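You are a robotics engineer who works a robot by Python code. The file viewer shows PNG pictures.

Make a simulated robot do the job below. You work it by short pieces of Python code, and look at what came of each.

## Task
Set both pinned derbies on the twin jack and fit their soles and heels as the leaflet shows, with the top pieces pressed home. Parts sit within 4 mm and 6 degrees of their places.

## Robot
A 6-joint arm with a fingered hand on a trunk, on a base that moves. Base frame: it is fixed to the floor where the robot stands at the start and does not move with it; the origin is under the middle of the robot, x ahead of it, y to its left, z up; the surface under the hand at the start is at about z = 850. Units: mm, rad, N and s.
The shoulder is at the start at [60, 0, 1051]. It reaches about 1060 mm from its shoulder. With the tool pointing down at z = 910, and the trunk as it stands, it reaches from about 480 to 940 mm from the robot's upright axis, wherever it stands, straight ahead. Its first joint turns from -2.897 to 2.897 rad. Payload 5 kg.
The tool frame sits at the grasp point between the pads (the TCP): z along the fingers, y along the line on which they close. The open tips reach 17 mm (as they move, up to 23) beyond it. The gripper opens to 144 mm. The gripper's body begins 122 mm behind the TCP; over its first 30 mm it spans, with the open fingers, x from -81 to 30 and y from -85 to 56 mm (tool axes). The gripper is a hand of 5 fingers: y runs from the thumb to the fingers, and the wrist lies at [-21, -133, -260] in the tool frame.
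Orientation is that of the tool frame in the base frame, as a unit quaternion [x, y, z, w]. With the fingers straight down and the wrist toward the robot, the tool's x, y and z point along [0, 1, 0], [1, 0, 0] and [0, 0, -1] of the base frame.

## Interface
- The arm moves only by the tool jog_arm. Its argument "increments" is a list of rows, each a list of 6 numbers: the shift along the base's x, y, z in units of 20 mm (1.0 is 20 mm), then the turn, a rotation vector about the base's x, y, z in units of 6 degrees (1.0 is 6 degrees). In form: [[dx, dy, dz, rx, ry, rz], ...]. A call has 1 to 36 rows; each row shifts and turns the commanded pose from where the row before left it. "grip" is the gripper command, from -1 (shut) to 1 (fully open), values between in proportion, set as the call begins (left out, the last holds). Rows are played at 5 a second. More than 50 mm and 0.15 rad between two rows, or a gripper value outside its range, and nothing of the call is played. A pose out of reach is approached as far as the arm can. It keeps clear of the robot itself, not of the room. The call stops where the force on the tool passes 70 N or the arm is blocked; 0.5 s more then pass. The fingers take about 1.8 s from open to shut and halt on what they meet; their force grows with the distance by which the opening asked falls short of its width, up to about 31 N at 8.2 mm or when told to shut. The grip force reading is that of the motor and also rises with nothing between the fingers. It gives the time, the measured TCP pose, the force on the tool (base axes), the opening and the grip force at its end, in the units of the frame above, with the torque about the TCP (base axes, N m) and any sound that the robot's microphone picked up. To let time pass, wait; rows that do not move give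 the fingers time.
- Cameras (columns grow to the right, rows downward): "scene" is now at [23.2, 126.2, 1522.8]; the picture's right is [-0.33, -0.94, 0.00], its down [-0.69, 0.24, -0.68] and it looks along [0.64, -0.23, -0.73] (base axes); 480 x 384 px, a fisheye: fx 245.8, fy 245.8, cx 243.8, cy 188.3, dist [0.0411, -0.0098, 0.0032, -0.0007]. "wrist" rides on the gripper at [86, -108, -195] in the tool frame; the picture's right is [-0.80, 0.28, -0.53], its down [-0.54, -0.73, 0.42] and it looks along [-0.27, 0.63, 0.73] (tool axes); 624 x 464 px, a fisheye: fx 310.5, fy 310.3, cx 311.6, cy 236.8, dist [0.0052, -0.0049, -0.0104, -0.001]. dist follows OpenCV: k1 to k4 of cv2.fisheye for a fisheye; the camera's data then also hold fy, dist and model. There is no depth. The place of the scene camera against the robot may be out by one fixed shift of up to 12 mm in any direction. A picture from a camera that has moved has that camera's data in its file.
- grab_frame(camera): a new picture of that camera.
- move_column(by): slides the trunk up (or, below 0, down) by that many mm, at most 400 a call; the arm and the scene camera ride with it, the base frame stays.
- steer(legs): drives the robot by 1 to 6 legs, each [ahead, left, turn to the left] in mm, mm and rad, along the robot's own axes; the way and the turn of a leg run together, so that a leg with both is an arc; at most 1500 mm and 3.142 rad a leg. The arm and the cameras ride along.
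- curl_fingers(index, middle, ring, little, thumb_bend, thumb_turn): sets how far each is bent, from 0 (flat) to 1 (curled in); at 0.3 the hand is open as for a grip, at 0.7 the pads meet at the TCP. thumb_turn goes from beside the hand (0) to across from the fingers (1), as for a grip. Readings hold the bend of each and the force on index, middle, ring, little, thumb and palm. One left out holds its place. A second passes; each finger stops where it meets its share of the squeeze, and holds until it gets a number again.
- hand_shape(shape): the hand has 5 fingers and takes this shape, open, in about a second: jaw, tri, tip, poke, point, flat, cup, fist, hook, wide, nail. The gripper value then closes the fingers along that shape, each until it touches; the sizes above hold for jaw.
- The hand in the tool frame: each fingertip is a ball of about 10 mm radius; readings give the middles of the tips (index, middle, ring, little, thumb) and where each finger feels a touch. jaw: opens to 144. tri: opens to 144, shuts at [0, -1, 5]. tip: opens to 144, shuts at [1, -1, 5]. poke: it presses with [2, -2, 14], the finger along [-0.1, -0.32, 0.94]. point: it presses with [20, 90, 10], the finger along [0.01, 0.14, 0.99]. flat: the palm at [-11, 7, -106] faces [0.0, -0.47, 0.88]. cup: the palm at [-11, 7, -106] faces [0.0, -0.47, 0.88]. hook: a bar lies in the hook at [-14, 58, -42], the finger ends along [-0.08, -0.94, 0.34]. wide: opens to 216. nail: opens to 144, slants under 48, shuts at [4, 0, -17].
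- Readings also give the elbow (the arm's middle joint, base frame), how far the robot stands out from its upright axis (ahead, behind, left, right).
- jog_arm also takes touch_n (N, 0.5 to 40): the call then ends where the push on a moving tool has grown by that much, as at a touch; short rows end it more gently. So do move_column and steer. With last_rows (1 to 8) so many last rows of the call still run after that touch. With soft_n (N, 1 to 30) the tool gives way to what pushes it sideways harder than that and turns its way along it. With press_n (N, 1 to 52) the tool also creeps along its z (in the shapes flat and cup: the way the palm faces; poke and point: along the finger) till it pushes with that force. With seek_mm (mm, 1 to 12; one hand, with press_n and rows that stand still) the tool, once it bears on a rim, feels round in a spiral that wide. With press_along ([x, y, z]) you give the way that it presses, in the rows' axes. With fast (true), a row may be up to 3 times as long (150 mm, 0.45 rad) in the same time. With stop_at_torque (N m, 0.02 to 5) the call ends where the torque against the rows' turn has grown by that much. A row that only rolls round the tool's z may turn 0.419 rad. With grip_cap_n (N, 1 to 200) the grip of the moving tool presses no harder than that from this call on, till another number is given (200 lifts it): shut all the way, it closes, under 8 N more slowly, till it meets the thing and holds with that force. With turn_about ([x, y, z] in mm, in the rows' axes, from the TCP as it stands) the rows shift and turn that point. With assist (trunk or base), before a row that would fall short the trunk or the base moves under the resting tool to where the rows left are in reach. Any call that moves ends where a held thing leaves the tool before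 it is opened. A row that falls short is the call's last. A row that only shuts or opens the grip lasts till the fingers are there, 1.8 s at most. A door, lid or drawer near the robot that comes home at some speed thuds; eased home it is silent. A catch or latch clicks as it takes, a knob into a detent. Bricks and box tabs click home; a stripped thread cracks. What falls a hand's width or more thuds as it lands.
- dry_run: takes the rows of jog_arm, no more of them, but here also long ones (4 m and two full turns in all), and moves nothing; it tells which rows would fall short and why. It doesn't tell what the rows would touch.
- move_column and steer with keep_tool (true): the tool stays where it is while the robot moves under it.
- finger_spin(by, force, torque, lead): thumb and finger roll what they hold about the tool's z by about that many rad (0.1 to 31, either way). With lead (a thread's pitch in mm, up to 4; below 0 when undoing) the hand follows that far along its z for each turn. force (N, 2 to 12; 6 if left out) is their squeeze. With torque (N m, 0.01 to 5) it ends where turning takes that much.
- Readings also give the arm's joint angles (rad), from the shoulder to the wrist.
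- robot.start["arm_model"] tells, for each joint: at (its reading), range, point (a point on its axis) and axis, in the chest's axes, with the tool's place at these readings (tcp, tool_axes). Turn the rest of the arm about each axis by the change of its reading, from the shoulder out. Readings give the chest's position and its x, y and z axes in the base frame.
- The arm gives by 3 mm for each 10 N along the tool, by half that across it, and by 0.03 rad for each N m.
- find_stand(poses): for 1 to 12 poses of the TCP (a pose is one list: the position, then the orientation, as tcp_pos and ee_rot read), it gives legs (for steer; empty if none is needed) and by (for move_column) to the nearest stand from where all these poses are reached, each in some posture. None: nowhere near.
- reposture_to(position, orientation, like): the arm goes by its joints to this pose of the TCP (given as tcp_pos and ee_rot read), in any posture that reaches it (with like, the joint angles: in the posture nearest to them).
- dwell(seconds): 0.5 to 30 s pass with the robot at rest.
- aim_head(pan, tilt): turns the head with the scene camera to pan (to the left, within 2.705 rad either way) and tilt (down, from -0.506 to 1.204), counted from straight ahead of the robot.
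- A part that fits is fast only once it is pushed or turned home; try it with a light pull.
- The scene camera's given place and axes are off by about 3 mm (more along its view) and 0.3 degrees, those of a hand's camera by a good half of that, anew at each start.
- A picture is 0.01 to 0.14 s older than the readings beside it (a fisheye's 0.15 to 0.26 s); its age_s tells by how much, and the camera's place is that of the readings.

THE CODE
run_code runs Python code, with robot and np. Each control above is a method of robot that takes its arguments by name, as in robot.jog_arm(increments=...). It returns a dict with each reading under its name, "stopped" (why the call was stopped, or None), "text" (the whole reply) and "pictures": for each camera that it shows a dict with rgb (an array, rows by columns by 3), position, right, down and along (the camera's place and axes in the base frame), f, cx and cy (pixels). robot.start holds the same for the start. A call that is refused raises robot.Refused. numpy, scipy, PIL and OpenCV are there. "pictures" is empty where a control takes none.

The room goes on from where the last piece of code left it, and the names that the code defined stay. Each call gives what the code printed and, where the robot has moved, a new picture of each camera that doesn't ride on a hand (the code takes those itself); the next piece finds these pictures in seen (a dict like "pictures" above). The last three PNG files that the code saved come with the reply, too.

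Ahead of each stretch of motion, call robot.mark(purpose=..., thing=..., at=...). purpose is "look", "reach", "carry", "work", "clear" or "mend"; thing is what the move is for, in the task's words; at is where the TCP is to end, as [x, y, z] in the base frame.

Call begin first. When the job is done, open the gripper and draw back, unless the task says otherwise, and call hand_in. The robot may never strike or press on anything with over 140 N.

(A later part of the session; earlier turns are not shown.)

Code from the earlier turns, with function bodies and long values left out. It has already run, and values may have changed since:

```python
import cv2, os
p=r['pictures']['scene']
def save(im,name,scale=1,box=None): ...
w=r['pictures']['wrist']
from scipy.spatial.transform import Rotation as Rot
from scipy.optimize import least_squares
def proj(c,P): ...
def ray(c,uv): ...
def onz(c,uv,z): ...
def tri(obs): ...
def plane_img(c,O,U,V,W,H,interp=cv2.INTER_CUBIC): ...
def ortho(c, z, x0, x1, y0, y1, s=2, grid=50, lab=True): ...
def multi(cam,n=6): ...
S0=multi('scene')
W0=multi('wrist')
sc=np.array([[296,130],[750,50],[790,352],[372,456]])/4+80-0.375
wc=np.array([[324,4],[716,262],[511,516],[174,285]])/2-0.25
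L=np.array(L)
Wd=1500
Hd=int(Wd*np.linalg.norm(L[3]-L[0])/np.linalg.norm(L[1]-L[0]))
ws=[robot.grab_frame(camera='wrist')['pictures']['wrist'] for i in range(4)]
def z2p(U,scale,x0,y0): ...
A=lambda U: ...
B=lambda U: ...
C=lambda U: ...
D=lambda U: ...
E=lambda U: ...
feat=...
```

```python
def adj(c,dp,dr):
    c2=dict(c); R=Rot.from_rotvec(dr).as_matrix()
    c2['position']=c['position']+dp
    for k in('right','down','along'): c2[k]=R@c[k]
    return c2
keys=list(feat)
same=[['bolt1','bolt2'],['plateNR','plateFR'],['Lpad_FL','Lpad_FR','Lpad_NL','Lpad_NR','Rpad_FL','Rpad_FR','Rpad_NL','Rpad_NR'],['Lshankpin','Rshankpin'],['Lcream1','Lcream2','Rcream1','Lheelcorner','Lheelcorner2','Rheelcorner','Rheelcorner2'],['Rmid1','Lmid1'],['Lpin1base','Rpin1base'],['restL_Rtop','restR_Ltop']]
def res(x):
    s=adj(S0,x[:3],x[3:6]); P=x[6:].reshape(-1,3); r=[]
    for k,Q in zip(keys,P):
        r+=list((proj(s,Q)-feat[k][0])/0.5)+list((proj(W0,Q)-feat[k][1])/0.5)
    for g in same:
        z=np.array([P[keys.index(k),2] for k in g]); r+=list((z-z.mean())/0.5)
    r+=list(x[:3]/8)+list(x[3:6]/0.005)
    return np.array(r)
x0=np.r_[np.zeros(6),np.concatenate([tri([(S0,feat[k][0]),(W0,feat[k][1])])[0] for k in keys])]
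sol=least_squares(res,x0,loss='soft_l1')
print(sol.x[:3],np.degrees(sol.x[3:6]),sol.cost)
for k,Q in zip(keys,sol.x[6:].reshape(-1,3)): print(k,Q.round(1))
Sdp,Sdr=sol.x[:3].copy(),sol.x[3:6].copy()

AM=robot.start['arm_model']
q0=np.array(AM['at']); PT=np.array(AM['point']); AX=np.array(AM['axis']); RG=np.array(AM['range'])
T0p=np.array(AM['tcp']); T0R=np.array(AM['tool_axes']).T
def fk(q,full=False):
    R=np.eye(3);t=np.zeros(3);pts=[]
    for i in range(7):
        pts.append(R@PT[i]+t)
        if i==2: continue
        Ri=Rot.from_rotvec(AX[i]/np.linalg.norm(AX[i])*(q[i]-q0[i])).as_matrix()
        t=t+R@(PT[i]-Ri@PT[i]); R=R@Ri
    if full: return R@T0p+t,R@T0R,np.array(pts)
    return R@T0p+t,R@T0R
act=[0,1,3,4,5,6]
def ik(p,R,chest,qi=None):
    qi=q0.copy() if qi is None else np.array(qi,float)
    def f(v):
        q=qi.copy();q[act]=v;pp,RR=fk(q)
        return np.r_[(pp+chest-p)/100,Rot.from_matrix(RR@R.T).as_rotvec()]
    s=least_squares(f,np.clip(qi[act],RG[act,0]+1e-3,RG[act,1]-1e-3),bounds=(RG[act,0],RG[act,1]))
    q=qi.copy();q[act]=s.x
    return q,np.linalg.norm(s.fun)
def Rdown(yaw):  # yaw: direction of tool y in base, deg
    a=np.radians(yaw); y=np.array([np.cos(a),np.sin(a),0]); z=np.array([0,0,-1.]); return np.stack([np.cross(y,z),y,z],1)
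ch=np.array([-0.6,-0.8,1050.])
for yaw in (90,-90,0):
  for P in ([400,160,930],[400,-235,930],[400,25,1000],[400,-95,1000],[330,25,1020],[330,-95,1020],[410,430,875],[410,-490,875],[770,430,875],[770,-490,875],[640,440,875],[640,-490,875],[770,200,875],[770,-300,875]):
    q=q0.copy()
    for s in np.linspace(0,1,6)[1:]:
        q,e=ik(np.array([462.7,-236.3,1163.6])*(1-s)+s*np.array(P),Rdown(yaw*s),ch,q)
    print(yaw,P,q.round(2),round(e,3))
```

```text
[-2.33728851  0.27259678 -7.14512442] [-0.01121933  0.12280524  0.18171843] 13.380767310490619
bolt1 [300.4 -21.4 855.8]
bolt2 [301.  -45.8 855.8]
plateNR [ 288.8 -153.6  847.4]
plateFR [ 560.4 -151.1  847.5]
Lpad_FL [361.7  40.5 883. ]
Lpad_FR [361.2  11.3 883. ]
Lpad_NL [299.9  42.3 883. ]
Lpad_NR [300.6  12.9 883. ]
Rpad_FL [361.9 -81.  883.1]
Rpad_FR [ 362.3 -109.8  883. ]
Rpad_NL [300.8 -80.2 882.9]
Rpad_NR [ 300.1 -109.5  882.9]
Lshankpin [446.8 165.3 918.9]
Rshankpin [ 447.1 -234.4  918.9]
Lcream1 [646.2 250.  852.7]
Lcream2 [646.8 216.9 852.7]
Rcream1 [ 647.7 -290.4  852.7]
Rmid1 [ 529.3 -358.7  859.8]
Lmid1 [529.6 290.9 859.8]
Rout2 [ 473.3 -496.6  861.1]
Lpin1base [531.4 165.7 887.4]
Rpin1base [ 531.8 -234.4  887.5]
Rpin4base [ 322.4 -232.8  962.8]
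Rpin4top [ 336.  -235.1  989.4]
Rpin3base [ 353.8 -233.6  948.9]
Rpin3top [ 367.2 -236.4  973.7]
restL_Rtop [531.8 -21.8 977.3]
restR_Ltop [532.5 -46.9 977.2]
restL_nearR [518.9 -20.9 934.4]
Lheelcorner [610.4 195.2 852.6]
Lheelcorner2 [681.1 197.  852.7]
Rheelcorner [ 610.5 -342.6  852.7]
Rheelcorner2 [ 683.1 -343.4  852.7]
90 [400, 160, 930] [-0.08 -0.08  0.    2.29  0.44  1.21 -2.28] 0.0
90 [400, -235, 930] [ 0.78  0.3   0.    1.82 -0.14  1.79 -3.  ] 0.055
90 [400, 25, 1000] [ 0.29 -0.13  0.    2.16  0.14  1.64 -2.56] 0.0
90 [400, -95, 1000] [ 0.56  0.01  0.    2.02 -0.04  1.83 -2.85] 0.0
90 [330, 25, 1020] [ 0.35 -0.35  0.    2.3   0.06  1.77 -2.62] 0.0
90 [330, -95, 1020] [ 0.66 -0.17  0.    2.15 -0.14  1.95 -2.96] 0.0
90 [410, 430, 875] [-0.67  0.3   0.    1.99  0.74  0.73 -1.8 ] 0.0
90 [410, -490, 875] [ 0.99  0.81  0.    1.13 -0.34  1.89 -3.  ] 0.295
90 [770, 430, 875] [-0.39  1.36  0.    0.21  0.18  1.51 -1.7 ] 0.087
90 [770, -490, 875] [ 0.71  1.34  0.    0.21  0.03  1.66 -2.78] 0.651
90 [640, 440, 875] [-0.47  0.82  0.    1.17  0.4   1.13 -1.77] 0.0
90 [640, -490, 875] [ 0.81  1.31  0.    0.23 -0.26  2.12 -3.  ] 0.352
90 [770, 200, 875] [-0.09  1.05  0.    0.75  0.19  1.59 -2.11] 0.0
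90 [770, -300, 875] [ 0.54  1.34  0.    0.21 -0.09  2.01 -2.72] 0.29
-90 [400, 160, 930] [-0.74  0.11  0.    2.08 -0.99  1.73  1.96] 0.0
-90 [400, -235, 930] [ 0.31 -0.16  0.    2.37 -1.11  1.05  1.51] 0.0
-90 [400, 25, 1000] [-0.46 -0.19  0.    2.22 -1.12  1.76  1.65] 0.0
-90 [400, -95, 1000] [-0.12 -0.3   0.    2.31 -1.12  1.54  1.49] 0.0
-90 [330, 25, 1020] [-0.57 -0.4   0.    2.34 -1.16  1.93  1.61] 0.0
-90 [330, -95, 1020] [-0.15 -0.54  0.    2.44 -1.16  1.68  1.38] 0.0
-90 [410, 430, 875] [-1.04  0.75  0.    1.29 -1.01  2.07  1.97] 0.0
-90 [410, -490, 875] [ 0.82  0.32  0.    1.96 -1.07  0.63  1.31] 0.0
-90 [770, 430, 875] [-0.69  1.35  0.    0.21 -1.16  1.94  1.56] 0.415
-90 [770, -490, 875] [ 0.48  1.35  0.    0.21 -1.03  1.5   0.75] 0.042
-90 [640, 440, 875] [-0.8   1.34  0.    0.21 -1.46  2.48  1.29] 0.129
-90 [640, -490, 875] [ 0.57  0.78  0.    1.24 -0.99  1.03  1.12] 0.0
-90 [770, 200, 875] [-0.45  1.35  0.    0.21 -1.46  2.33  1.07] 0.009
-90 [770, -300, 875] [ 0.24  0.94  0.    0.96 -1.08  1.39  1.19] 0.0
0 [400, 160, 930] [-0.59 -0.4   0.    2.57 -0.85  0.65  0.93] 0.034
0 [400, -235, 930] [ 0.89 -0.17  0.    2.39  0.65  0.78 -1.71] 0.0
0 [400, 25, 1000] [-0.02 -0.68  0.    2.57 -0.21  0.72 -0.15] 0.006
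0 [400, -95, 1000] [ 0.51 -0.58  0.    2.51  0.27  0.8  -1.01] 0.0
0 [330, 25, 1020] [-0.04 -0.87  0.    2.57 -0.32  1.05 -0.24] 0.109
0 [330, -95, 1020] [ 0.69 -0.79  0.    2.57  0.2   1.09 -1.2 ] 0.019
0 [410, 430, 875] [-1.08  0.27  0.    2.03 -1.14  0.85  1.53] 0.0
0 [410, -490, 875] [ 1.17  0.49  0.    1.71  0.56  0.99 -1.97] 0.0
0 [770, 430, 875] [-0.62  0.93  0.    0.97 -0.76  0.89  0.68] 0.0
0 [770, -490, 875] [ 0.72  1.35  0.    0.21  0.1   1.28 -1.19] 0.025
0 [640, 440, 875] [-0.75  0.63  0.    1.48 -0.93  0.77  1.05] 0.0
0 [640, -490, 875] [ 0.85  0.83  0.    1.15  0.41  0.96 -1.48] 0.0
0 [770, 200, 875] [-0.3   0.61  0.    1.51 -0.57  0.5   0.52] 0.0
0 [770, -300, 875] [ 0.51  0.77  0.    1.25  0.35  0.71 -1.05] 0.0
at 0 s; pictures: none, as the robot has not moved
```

```python
from scipy.spatial.transform import Slerp
LOG=[]; ST={'r':robot.start}
def Rm(q): return Rot.from_quat(q).as_matrix()
CMD={'p':np.array(robot.start['tcp_pos'],float),'R':Rdown(0)}
def show(r,extra=()):
    ks=['stopped','tcp_pos','ee_rot','wrist_force','torque','opening','grasp_force']+list(extra)
    print(' | '.join(f"{k}: {np.round(r[k],3).tolist() if isinstance(r.get(k),(list,np.ndarray)) else r.get(k)}" for k in ks))
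def rows_path(wps,v=35.,w=0.12,ease=True,p0=None,R0=None,nmin=1):
    # wps: list of (p,R); corners are rounded a little; returns rows
    p0=CMD['p'] if p0 is None else p0; R0=CMD['R'] if R0 is None else R0
    Ps=np.array([p0]+[np.array(a,float) for a,b in wps]); Rs=Rot.from_matrix([R0]+[b for a,b in wps])
    seg=np.maximum(np.linalg.norm(np.diff(Ps,axis=0),axis=1)/v,(Rs[1:]*Rs[:-1].inv()).magnitude()/w)+1e-6
    s=np.r_[0,np.cumsum(seg)]; T=s[-1]
    if ease and T>2.5:
        n=int(np.ceil(T+1.4)); wt=np.ones(n); wt[0]=0.5; wt[-1]=0.35; wt[-2]=0.75
    else:
        n=max(int(np.ceil(T-1e-3)),nmin); wt=np.ones(n)
    u=np.r_[0,np.cumsum(wt)]/wt.sum()*T; u[-1]=T
    P=np.stack([np.interp(u,s,Ps[:,i]) for i in range(3)],1); RR=Slerp(s,Rs)(np.clip(u,0,T))
    dR=(RR[1:]*RR[:-1].inv()).as_rotvec()
    return np.c_[np.diff(P,axis=0)/20,dR/np.radians(6)]
def play(rows,**kw):
    rows=np.asarray(rows,float)
    r=robot.jog_arm(increments=rows.tolist(),**kw)
    ST['r']=r
    if r['stopped'] or any(k in kw for k in('press_n','soft_n')):
        CMD['p']=np.array(r['tcp_pos'],float); CMD['R']=Rm(r['ee_rot'])
    else:
        for row in rows:
            CMD['p']=CMD['p']+row[:3]*20; CMD['R']=Rot.from_rotvec(row[3:]*np.radians(6)).as_matrix()@CMD['R']
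    LOG.append((rows,kw,{k:v for k,v in r.items() if k!='pictures'}))
    return r
def go(wps,v=35.,w=0.12,ease=True,**kw):
    if isinstance(wps,tuple): wps=[wps]
    return play(rows_path(wps,v,w,ease),**kw)
PICS={}
def snap(name,n=4,cam='wrist'):
    c=multi(cam,n); c['r']={k:v for k,v in ST['r'].items() if k!='pictures'}; PICS[name]=c; return c
PICS['W0']=W0; PICS['S0']=S0
rows=rows_path([([450,-100,1125],Rdown(-22)),([440,40,1095],Rdown(-55)),([440,165,1075],Rdown(-90))])
print(robot.dry_run(increments=rows.tolist())['text'])
robot.mark(purpose='reach',thing='left derby',at=[410,165,920])
r=go(([450,-100,1125],Rdown(-22))); print(r['text']); print(r['pictures'].keys())
W1=snap('W1'); save(W1,'w1.png',2)
r=go(([440,40,1095],Rdown(-55))); show(r)
W2=snap('W2'); save(W2,'w2.png',2)
```

```text
every row is in reach
fingertips at the last pose, as now bent (base frame): [[448.0, 85.0, 1070.0], [423.0, 84.0, 1069.0], [400.0, 83.0, 1075.0], [378.0, 86.0, 1101.0], [439.0, 249.0, 1072.0]]
clock: 1.7
tcp_pos: [449.3, -98.2, 1124.7]
ee_rot: [0.829, 0.56, 0.002, 0.002]
wrist_force: [0.9, -0.6, 0.8]
torque: [0.01, 0.01, -0.02]
opening: 143.7
grasp_force: 0.1
shape: jaw
bend: [0.3, 0.3, 0.3, 0.3, 0.3, 0.97]
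finger forces: [0.1, 0.1, 0.1, 0.0, 0.0, 0.0]
fingertips: [[8.2, 81.0, 4.9], [-15.8, 82.1, 6.3], [-39.2, 82.4, 1.0], [-60.8, 79.5, -26.1], [0.0, -82.9, 3.5]]
joint angles: [0.26, -0.534, 0.0, 2.178, -0.365, 0.998, -0.103]
elbow: [-82.0, 38.8, 1377.2]
joints allow a turn about the tool's z of: [2.443, -2.094]
trunk travel left (down, up): [-460.0, 130.0]
robot x, y, heading: [-0.4, -1.7, -0.003]
stands out: [548.0, 319.0, 319.0, 319.0]
chest position: [-1.0, -0.4, 1050.0]
chest axes: [[1.0, 0.0, 0.0001], [0.0, 1.0, -0.0003], [-0.0001, 0.0003, 1.0]]
head pan, tilt: [-0.342, 0.82]
dict_keys([])
stopped: None | tcp_pos: [439.8, 41.8, 1096.9] | ee_rot: [0.954, 0.301, 0.002, 0.003] | wrist_force: [-0.2, 0.1, 0.3] | torque: [0.03, 0.02, 0.0] | opening: 143.7 | grasp_force: 0.1
at 4 s; pictures: scene, w1.png, w2.png
```

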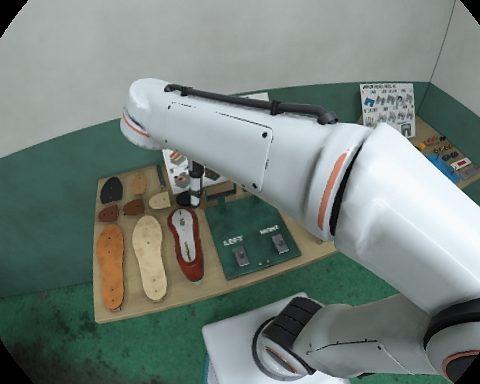

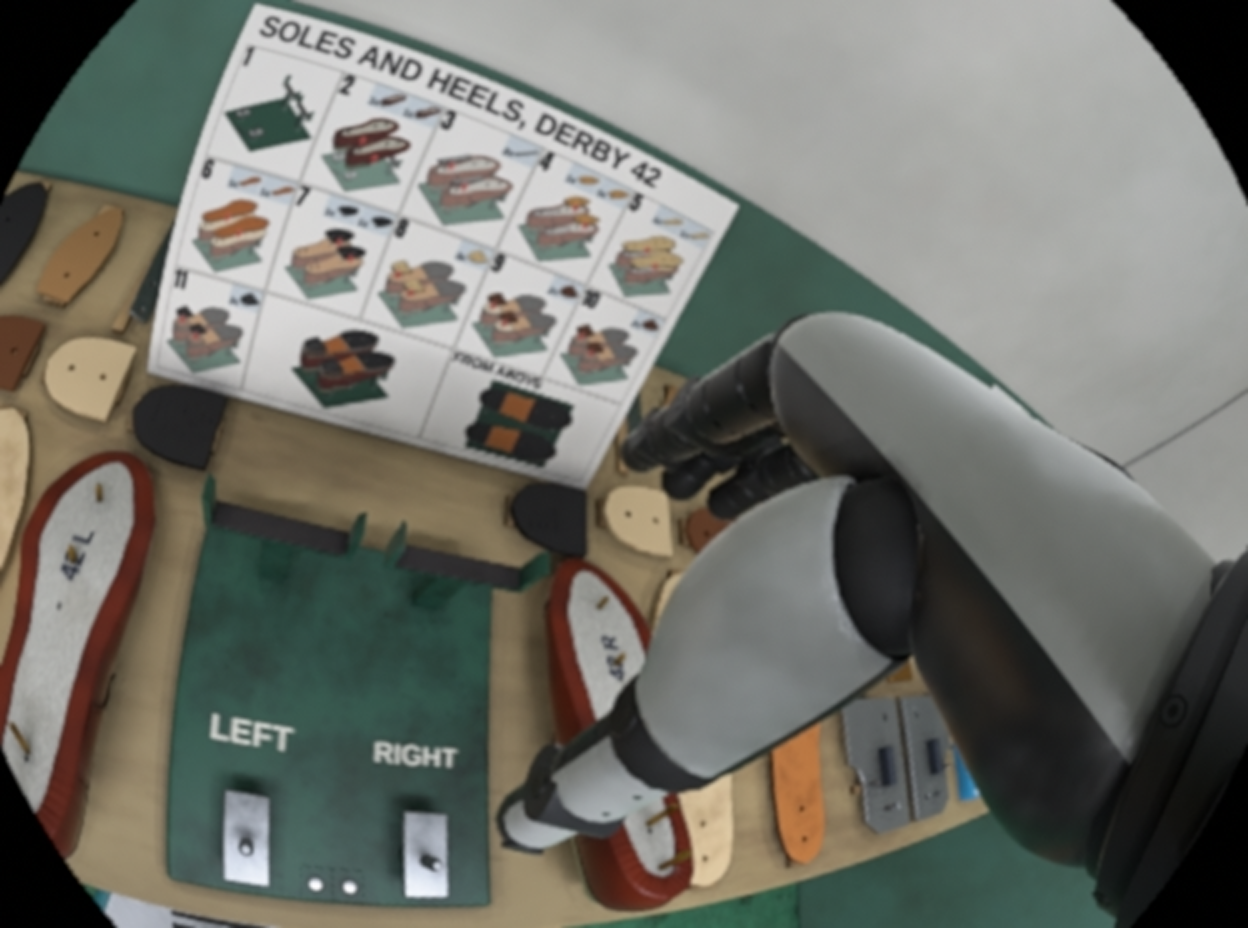

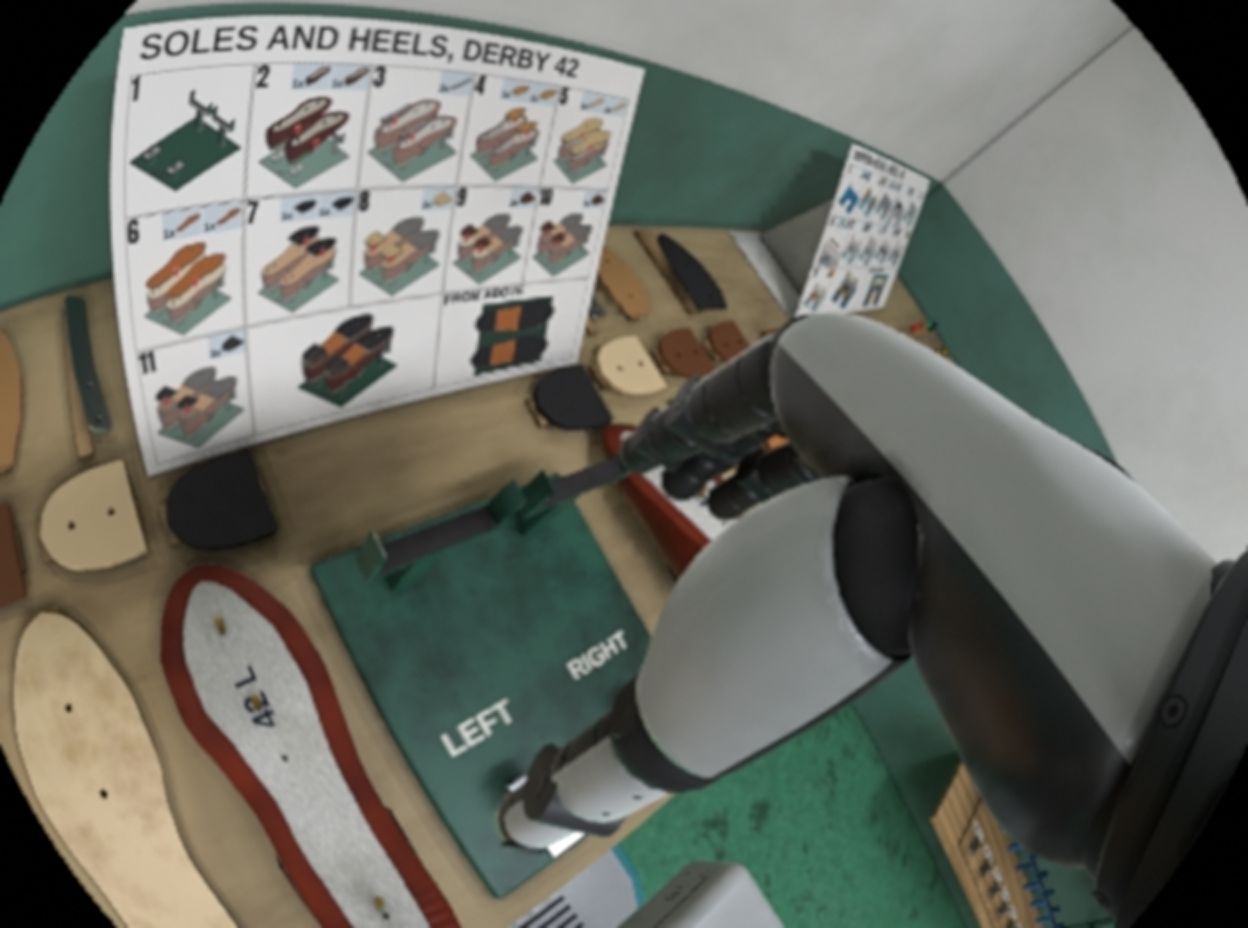

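```python
save(W2,'a.png',6,(55,5,330,240))
save(W2,'b.png',7,(0,130,150,300))
save(W1,'c.png',7,(70,220,290,464))
```

```text
at 4 s; pictures: a.png, b.png, c.png
```

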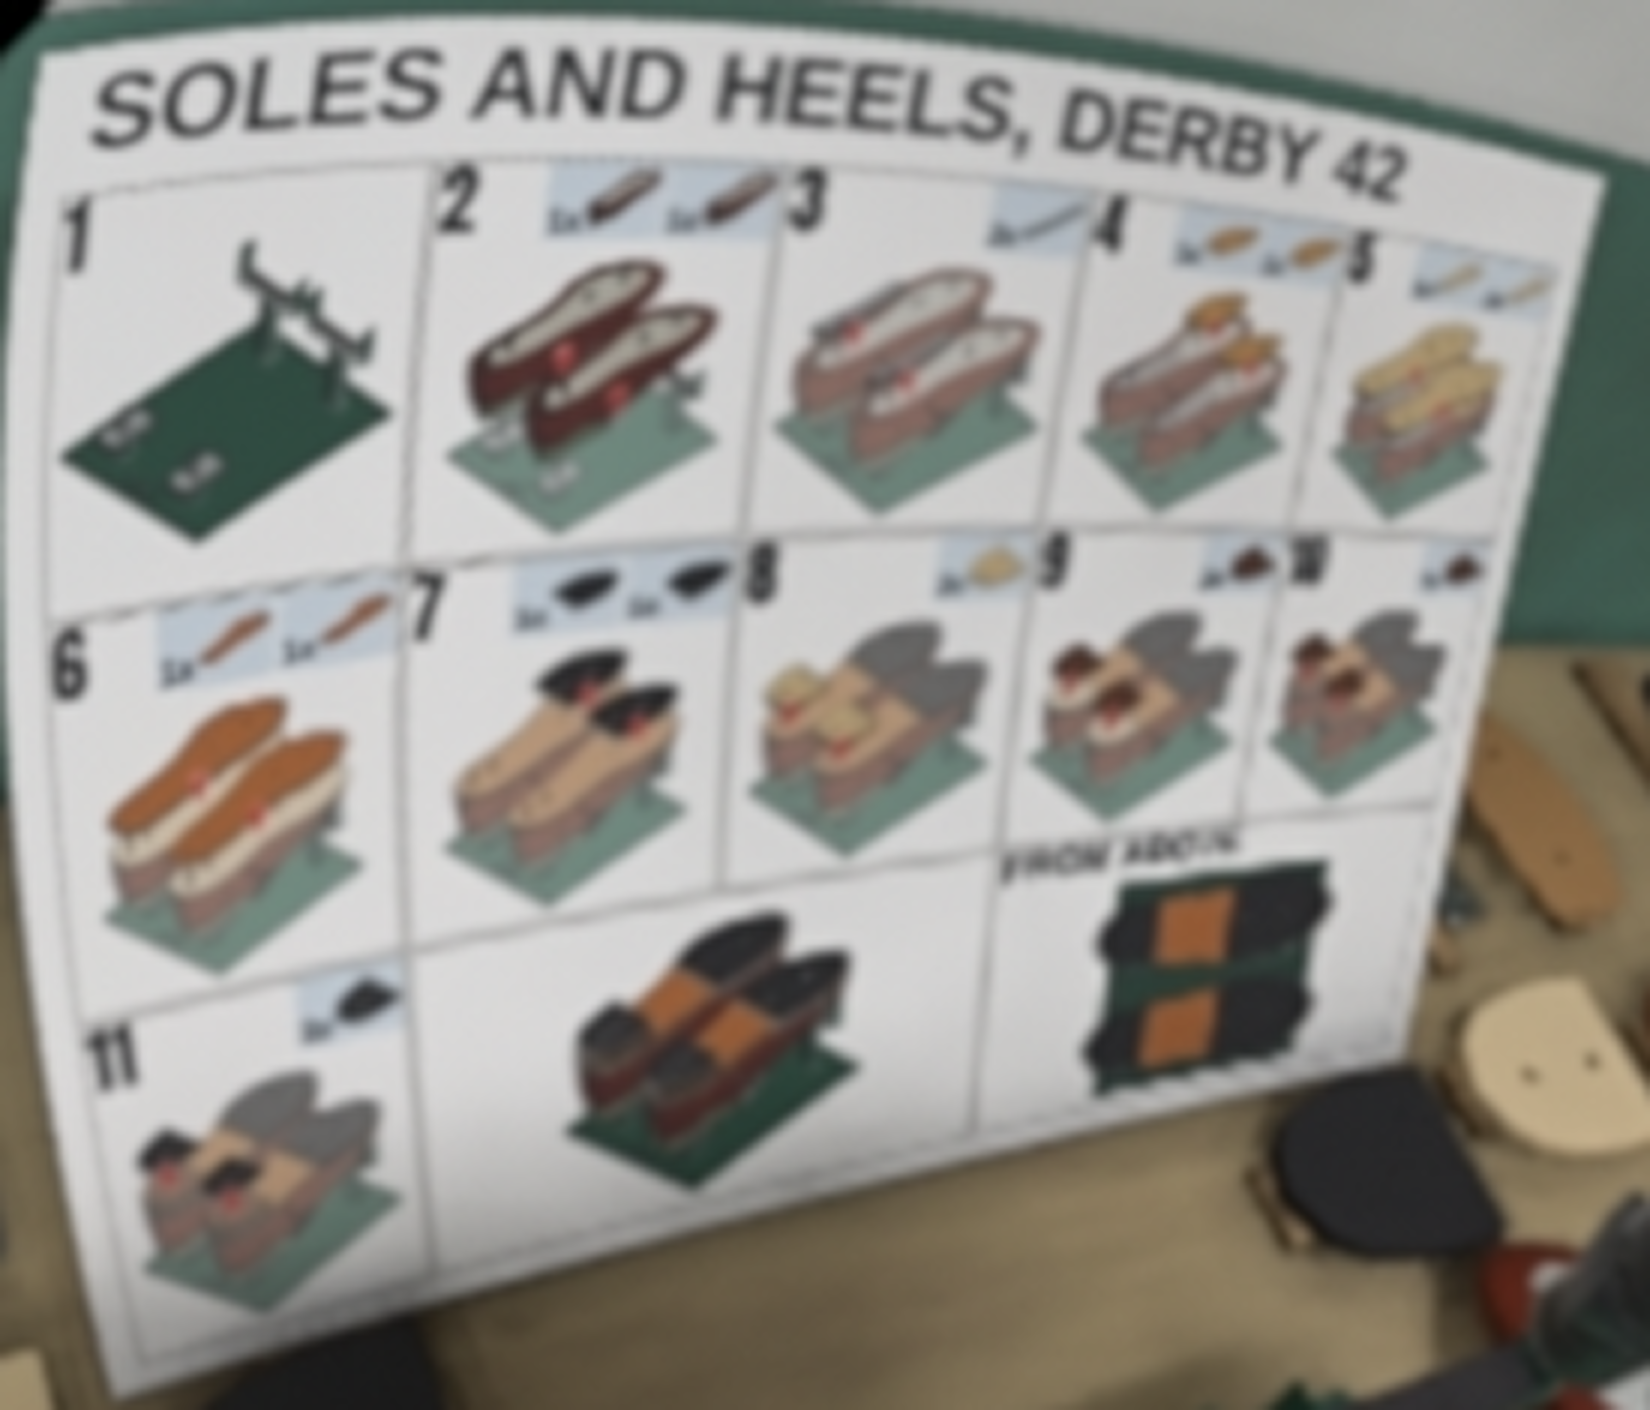

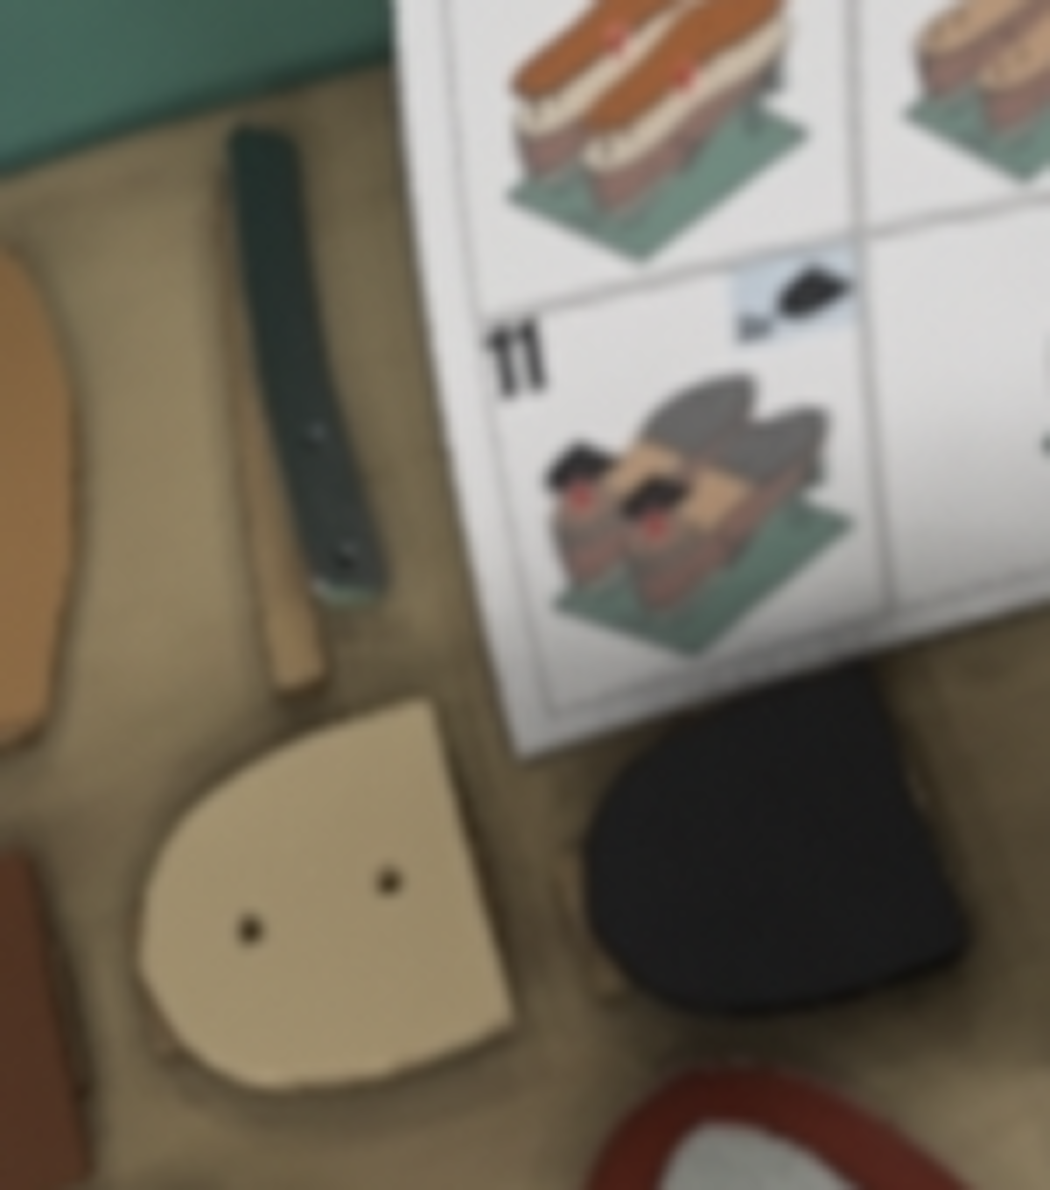

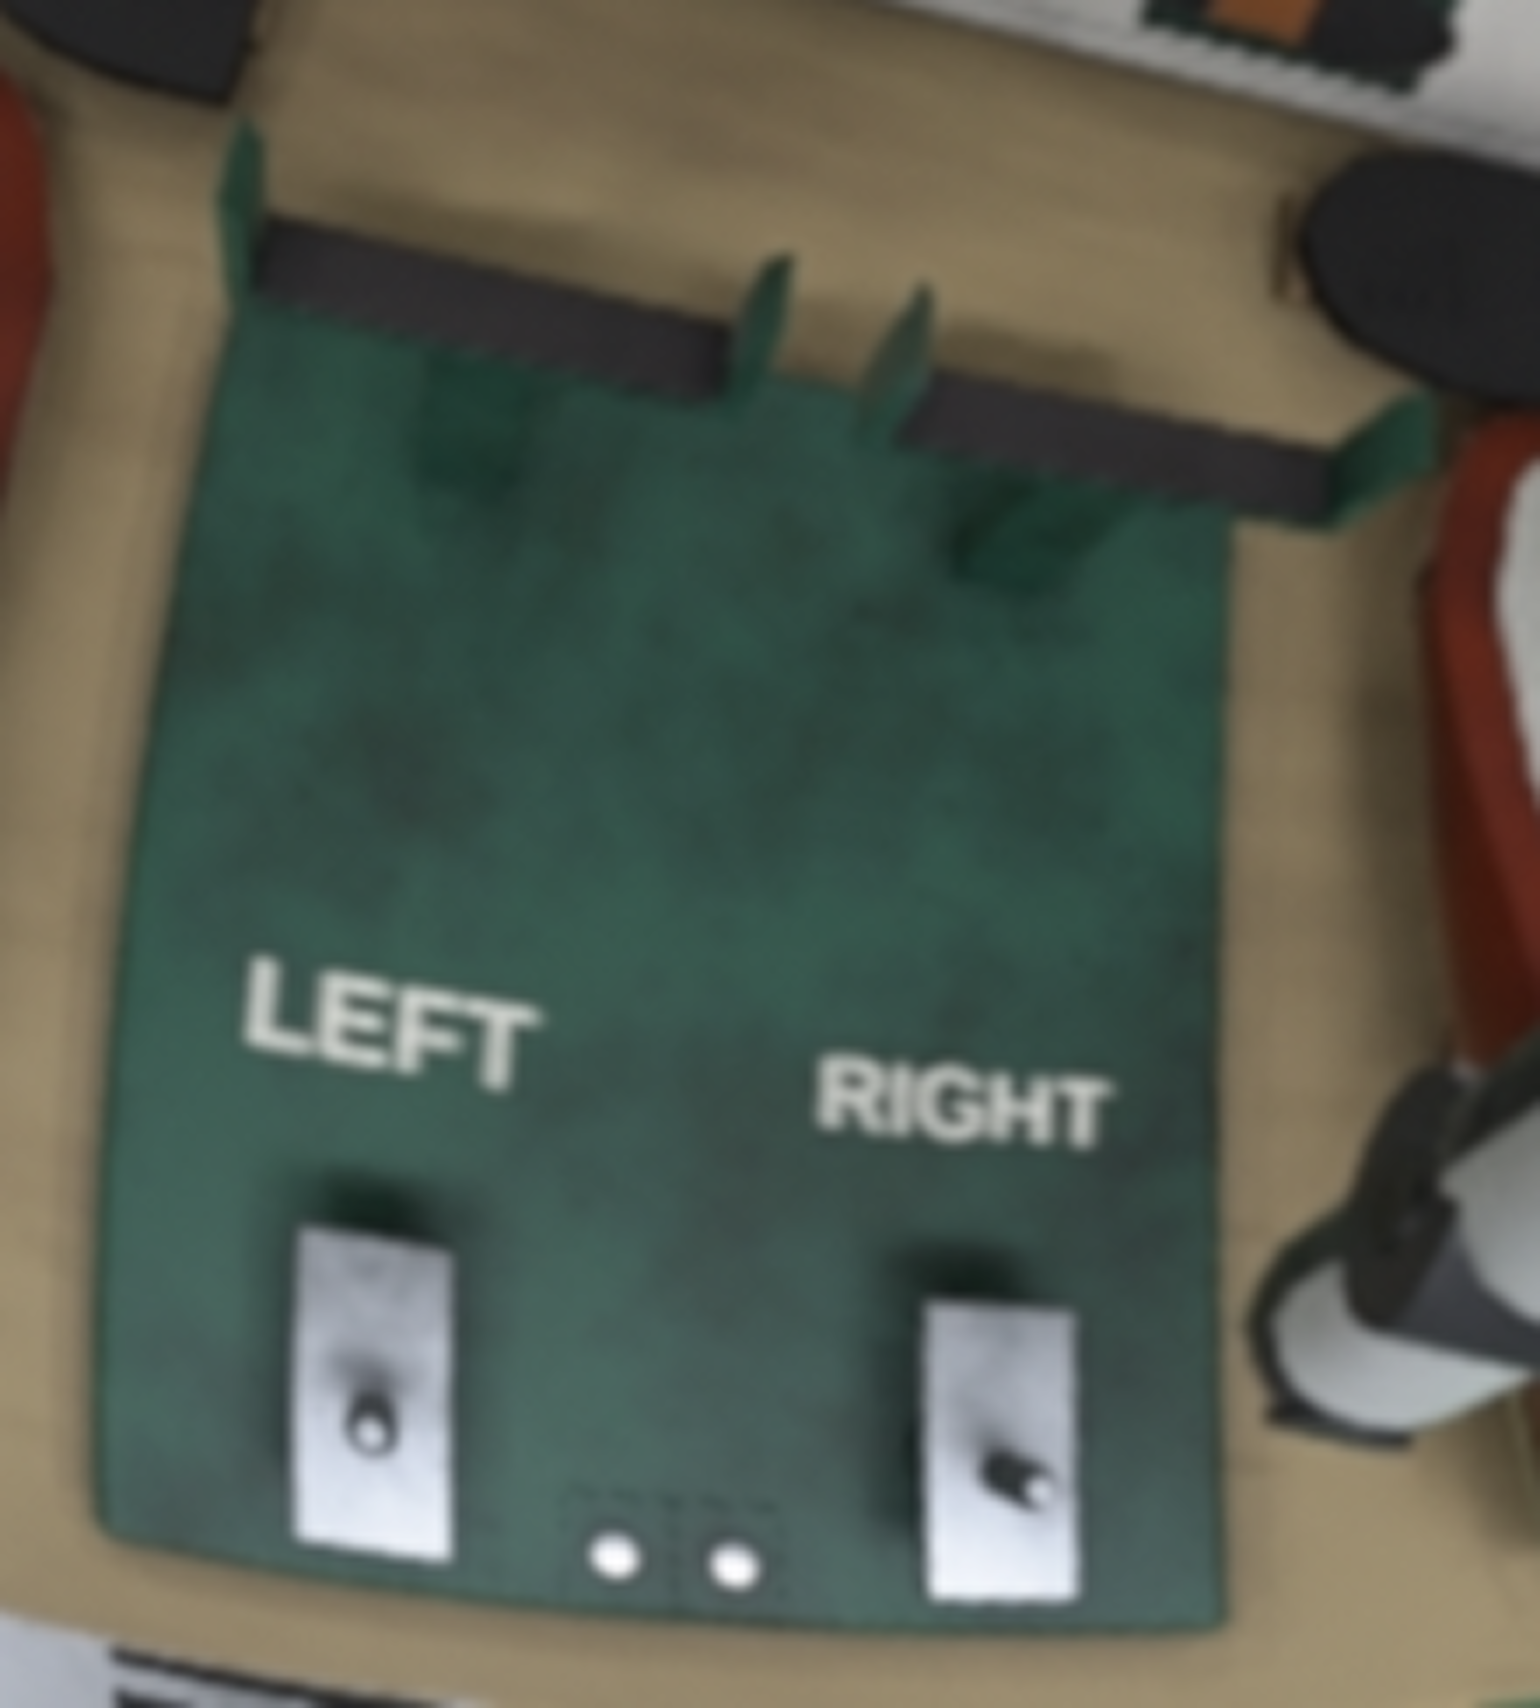

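```python
from scipy.sparse import lil_matrix
from scipy import ndimage as ndi
def gray(c):
    if 'g' not in c: c['g']=cv2.cvtColor(np.ascontiguousarray(c['rgb']),cv2.COLOR_RGB2GRAY).astype(np.float32)
    return c['g']
def patch(c,P,U,V,n,step):
    a=(np.arange(2*n+1)-n)*step
    Q=P+a[None,:,None]*U+a[:,None,None]*V
    uv=proj(c,Q).astype(np.float32); H,Wd=c['rgb'].shape[:2]
    ok=uv.min()>2 and uv[...,0].max()<Wd-3 and uv[...,1].max()<H-3
    if 'mask' in c and ok:
        ok=not c['mask'][uv[...,1].astype(int),uv[...,0].astype(int)].any()
    return cv2.remap(gray(c),uv[...,0],uv[...,1],cv2.INTER_CUBIC),ok
def match(T,c,P,U,V,n,step,m):
    I,ok=patch(c,P,U,V,n+m,step)
    _,ok=patch(c,P,U,V,n,step)
    if not ok: return None
    s=cv2.matchTemplate(I,T,cv2.TM_CCOEFF_NORMED); i,j=np.unravel_index(s.argmax(),s.shape)
    if i in(0,2*m) or j in(0,2*m): return None
    Hs=np.array([[s[i,j+1]-2*s[i,j]+s[i,j-1],(s[i+1,j+1]+s[i-1,j-1]-s[i+1,j-1]-s[i-1,j+1])/4],[0,s[i+1,j]-2*s[i,j]+s[i-1,j]]]);Hs[1,0]=Hs[0,1]
    g=np.array([s[i,j+1]-s[i,j-1],s[i+1,j]-s[i-1,j]])/2
    ev=np.linalg.eigvalsh(-Hs)
    if ev[0]<=0 or ev[0]<0.15*ev[1]: return None
    d=-np.linalg.solve(Hs,g)
    if np.abs(d).max()>1: return None
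    return proj(c,P+((j-m+d[0])*U+(i-m+d[1])*V)*step),float(s[i,j])
hm=np.zeros((464,624),np.uint8)
cv2.fillPoly(hm,[np.array([(305,228),(330,195),(385,158),(420,150),(624,270),(624,464),(530,440),(450,345),(355,400),(300,425),(262,432),(243,410),(270,368),(312,338),(322,300),(350,268),(328,252)])],1)
yy,xx=np.mgrid[:464,:624]; vign=np.hypot(xx-311.6,yy-236.8)>335
HM=(hm>0)|vign
for c in (W0,W1,W2): c['mask']=HM
S0['mask']=np.zeros((384,480),bool); S0['mask'][:,345:]=True; S0['mask'][:160,295:]=True; S0['mask'][200:,325:]=True
LM={}
ex,ey,ez=np.eye(3)
# leaflet plane from wrist views
lc={'W0':[[324,4],[716,262],[511,516],[174,285]],'W1':[[256,2],[739,206],[588,487],[147,372]],'W2':[[122,28],[645,69],[578,362],[148,476]]}
L=np.array([tri([(PICS[k],E(lc[k][i])) for k in lc])[0] for i in range(4)]); print(L.round(1))
Lu=(L[1]-L[0]+L[2]-L[3]); Lu/=np.linalg.norm(Lu); Lv=(L[3]-L[0]+L[2]-L[1]); Lv-=Lu*(Lv@Lu); Lv/=np.linalg.norm(Lv)
def corners(c,O,U,V,Wd,H,step,n,md,q=0.03):
    im=cv2.cvtColor(plane_img(c,O,U*step,V*step,int(Wd/step),int(H/step)),cv2.COLOR_RGB2GRAY)
    k=cv2.goodFeaturesToTrack(im,n,q,md/step,blockSize=9)[:,0]
    return [O+U*a*step+V*b*step for a,b in k]
for i,P in enumerate(corners(W1,L[0]+Lu*15+Lv*15,Lu,Lv,390,270,1,60,25)): LM[f'lf{i}']=dict(P=P,U=Lu,V=Lv,n=14,step=1.0,obs={})
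for i,P in enumerate([[402,48,848],[402,8,848],[402,-75,848],[402,-112,848],[300.4,-21.4,856],[301,-45.8,856],[646.2,250,853],[646.8,217,853],[647.7,-290,853],[647.7,-323,853],[529.3,-358.7,860],[529.6,291,860],[473,291,860],[473,-358.7,860],[338,-358,860],[473.3,-496.6,861],[610.4,195.2,853],[681,197,853],[610.5,-342.6,853],[683,-343,853],[446.8,165.3,919],[447.1,-234.4,919],[361.7,40.5,883],[361.2,11.3,883],[300,42,883],[300.6,12.9,883],[362,-81,883],[362.3,-109.8,883],[300.8,-80.2,883],[300.1,-109.5,883],[646,318,853],[646,351,853],[647,-391,853],[745,303,853],[802,303,853],[742,-372,853]]):
    LM[f'h{i}']=dict(P=np.array(P,float),U=ex,V=ey,n=12,step=0.8,obs={})
CAL={'wp':np.zeros(3),'wr':np.zeros(3),'sp':Sdp.copy(),'sr':Sdr.copy()}; VP={}
def iswrist(c): return c['rgb'].shape[1]==624
def camR(c): return np.stack([c['right'],c['down'],c['along']],1)
def corr(c,cal=None,vp=None):
    cal=CAL if cal is None else cal
    R=camR(c); U_,_,Vt=np.linalg.svd(R); R=U_@Vt; p=c['position']
    if iswrist(c):
        p=p+R@cal['wp']; R=R@Rot.from_rotvec(cal['wr']).as_matrix()
        piv=c['position']+camR(c)@np.array([-4.3,49.7,233.5])
    else:
        p=p+cal['sp']; R=Rot.from_rotvec(cal['sr']).as_matrix()@R; piv=p
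    if vp is not None:
        dR=Rot.from_rotvec(vp[3:]).as_matrix(); p=piv+dR@(p-piv)+vp[:3]; R=dR@R
    gray(c); d=dict(c); d['position']=p; d['right'],d['down'],d['along']=R.T
    return d
def cam(name): return corr(PICS[name],vp=VP.get(name))
def rematch(names,m=8,thr=0.85,keys=None):
    cs={k:cam(k) for k in names}
    for key,l in LM.items():
        if 'U' not in l or (keys is not None and key not in keys): continue
        best=None
        N=np.cross(l['U'],l['V'])
        for k,c in cs.items():
            T,ok=patch(c,l['P'],l['U'],l['V'],l['n'],l['step']); d=c['position']-l['P']
            sc=c['f']*np.sqrt(abs(d@N)/np.linalg.norm(d))/np.linalg.norm(d)
            if ok and (best is None or sc>best[0]): best=(sc,k,T)
        for k in names: l['obs'].pop(k,None)
        if best is None: continue
        l['obs'][best[1]]=proj(cs[best[1]],l['P'])
        for k,c in cs.items():
            if k==best[1]: continue
            o=match(best[2],c,l['P'],l['U'],l['V'],l['n'],l['step'],m)
            if o and o[1]>thr: l['obs'][k]=o[0]
def bundle(names,sp=0.6,sr=0.002,verbose=True):
    ks=[k for k,l in LM.items() if len([n for n in l['obs'] if n in names])>=2]
    ob={n:[(i,LM[k]['obs'][n]) for i,k in enumerate(ks) if n in LM[k]['obs']] for n in names}
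    ob={n:(np.array([a for a,b in v],int),np.array([b for a,b in v]).reshape(-1,2)) for n,v in ob.items()}
    nv=len(names); o=12+6*nv
    sc=np.r_[[1.7]*3,[0.003]*3,[8]*3,[0.005]*3,np.tile([sp]*3+[sr]*3,nv)]
    x0=np.r_[np.r_[CAL['wp'],CAL['wr'],CAL['sp'],CAL['sr'],np.concatenate([VP.get(n,np.zeros(6)) for n in names])]/sc,np.concatenate([LM[k]['P'] for k in ks])]
    def unp(x):
        y=x[:o]*sc; return dict(wp=y[:3],wr=y[3:6],sp=y[6:9],sr=y[9:12]),y[12:].reshape(-1,6),x[o:].reshape(-1,3)
    def f(x,raw=False):
        cal,vp,P=unp(x); r=[]
        for n,v in zip(names,vp):
            e=(proj(corr(PICS[n],cal,v),P[ob[n][0]])-ob[n][1]).ravel()
            r.append(e if raw else np.sign(e)*np.sqrt(2*(np.sqrt(1+(e/0.2)**2)-1)))
        return r if raw else np.concatenate(r+[x[:o]])
    m=sum(2*len(ob[n][0]) for n in names)+o; S=lil_matrix((m,len(x0)),dtype=int); i=0
    for j,n in enumerate(names):
        for a in ob[n][0]:
            S[i:i+2,:12]=1; S[i:i+2,12+6*j:18+6*j]=1; S[i:i+2,o+3*a:o+3*a+3]=1; i+=2
    for j in range(o): S[i+j,j]=1
    from scipy.optimize._numdiff import approx_derivative,group_columns
    S=S.tocsr(); grp=group_columns(S)
    s=least_squares(f,x0,jac=lambda x:approx_derivative(f,x,method='2-point',abs_step=1e-4,sparsity=(S,grp)).toarray(),max_nfev=30)
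    cal,vp,P=unp(s.x); CAL.update(cal)
    for n,v in zip(names,vp): VP[n]=v
    for k,Q in zip(ks,P): LM[k]['P']=Q
    if verbose:
        print({k:(np.round(v if k[1]=='p' else np.degrees(v),2)) for k,v in CAL.items()})
        for n,e in zip(names,f(s.x,True)): print(n,len(e)//2,'med',np.median(np.abs(e)).round(2) if len(e) else 0,VP[n][:3].round(2),np.degrees(VP[n][3:]).round(2))
names=['S0','W0','W1','W2']
rematch(names,12); bundle(names,verbose=False); rematch(names,5); bundle(names)
for k,l in LM.items():
    if k[0]=='h': print(k,l['P'].round(1),list(l['obs']))
```

```text
[[ 817.5  177.4 1113.8]
 [ 814.4 -246.2 1112.3]
 [ 662.3 -242.4  855.2]
 [ 667.1  179.4  846.4]]
{'wp': array([-0.33,  0.64, -1.07]), 'wr': array([0.19, 0.09, 0.12]), 'sp': array([-0.17, -1.72, -7.  ]), 'sr': array([0.16, 0.  , 0.09])}
S0 76 med 0.05 [-0.   -0.01 -0.04] [0.03 0.   0.01]
W0 91 med 0.02 [ 0.36  0.21 -0.39] [ 0.15  0.06 -0.11]
W1 83 med 0.02 [-0.83 -0.4   0.55] [-0.07 -0.06 -0.04]
W2 75 med 0.02 [ 0.47  0.21 -0.12] [-0.12  0.01  0.14]
h0 [402.1  47.  859. ] ['W1', 'S0', 'W0', 'W2']
h1 [402.    7.9 858.8] ['W1', 'S0', 'W0', 'W2']
h2 [402.2 -73.2 858.7] ['W1', 'W0', 'W2']
h3 [ 402.  -109.4  858.2] ['W1', 'S0', 'W0', 'W2']
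h4 [301.2 -21.1 860.1] ['W1', 'S0', 'W0']
h5 [301.9 -45.5 860.5] ['W1', 'S0', 'W0']
h6 [643.1 248.8 861.7] ['W2', 'W0', 'W1']
h7 [644.2 216.4 861.1] ['W2', 'S0', 'W0', 'W1']
h8 [ 644.6 -287.   860.4] ['W0', 'S0', 'W1', 'W2']
h9 [ 644.6 -319.5  859.7] ['W0', 'W1', 'W2']
h10 [ 528.3 -355.8  863.8] ['W0', 'S0']
h11 [528.8 289.  867.7] ['W2', 'S0', 'W0']
h12 [473.1 288.2 869.3] ['W2', 'S0']
h13 [ 473.  -358.7  860. ] ['S0']
h14 [ 338.7 -356.2  859. ] ['W0', 'W1']
h15 [ 473.3 -496.6  861. ] []
h16 [608.5 195.3 858.4] ['W2', 'S0', 'W0', 'W1']
h17 [677.8 196.8 861. ] ['W2', 'S0', 'W0', 'W1']
h18 [ 608.  -338.9  859.4] ['W0', 'S0']
h19 [ 679.1 -339.1  860.7] ['W0', 'W2']
h20 [447.7 165.4 923.7] ['W2', 'W1']
h21 [ 447.4 -232.7  920.4] ['W0', 'S0']
h22 [362.4  40.1 888. ] ['W1', 'S0', 'W0']
h23 [362.2  10.8 888.4] ['W1', 'S0', 'W0']
h24 [301.   41.7 887.7] ['W1', 'W0']
h25 [301.7  12.9 888.3] ['W1', 'W0']
h26 [362.2 -80.5 887.9] ['W1', 'S0', 'W0']
h27 [ 362.7 -109.   888.4] ['W1', 'S0', 'W0']
h28 [301.7 -79.3 887.9] ['W1', 'W0']
h29 [ 300.5 -108.3  886.5] ['W1', 'S0', 'W0']
h30 [645.5 315.1 860.3] ['W0', 'S0']
h31 [642.9 345.6 858.6] ['W0', 'S0']
h32 [ 643.8 -386.7  859.7] ['W0', 'W2']
h33 [739.2 297.  864. ] ['W1', 'S0', 'W0']
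h34 [797.1 298.5 862.2] ['W1', 'S0', 'W0']
h35 [ 735.3 -367.   862.5] ['W0', 'W2']
at 4 s; pictures: none, as the robot has not moved
```

```python
def crop(c,P,half=20,sc=8,marks=None,gam=1.0,ticks=True):
    u=proj(c,np.array(P,float)) if len(P)==3 else np.array(P,float)
    x0,y0=int(round(u[0]))-half,int(round(u[1]))-half
    im=cv2.copyMakeBorder(np.ascontiguousarray(c['rgb']),300,300,300,300,cv2.BORDER_CONSTANT)[y0+300:y0+300+2*half,x0+300:x0+300+2*half]
    im=cv2.resize(im,None,fx=sc,fy=sc,interpolation=cv2.INTER_CUBIC)
    if gam!=1: im=(255*(im/255.)**gam).astype(np.uint8)
    if ticks:
        st=10 if half<=40 else 20
        for x in range(-(-x0//st)*st,x0+2*half,st):
            X=int((x-x0+.5)*sc); cv2.line(im,(X,0),(X,6),(0,255,255),1); cv2.putText(im,str(x),(X-10,18),0,0.38,(0,255,255),1)
        for y in range(-(-y0//st)*st,y0+2*half,st):
            Y=int((y-y0+.5)*sc); cv2.line(im,(0,Y),(6,Y),(0,255,255),1); cv2.putText(im,str(y),(8,Y+4),0,0.38,(0,255,255),1)
    for m in (marks or []):
        pts,col=m[0],m[1]; pts=np.atleast_2d(np.array(pts,float)); v=proj(c,pts) if pts.shape[1]==3 else pts
        v=((v-[x0,y0]+.5)*sc-.5)
        if len(m)>2 and m[2]=='l': cv2.polylines(im,[np.round(v*16).astype(np.int32)],False,col,1,cv2.LINE_AA,4)
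        else:
            for a in v: cv2.circle(im,tuple(np.round(a*16).astype(int).tolist()),32,col,-1,cv2.LINE_AA,4)
    return im
def grid(ims,n):
    while len(ims)%n: ims.append(np.zeros_like(ims[0]))
    return np.vstack([np.hstack(ims[i:i+n]) for i in range(0,len(ims),n)])
RED=(255,0,0);GRN=(0,255,0);BLU=(0,128,255);YEL=(255,255,0);MAG=(255,0,255)
ims=[]
for P in ([533,165,900],[480,165,918],[352,165,970]):
    for k in ('W0','W1','W2','S0'): ims.append(crop(cam(k),P,20,8))
for P in ([533,-233,900],[480,-233,918],[345,-233,970]):
    ims.append(crop(cam('W0'),P,20,8))
ims.append(crop(cam('W1'),[345,-233,970],20,8))
save(grid(ims,4),'a.png')
```

```text
at 4 s; pictures: a.png
```

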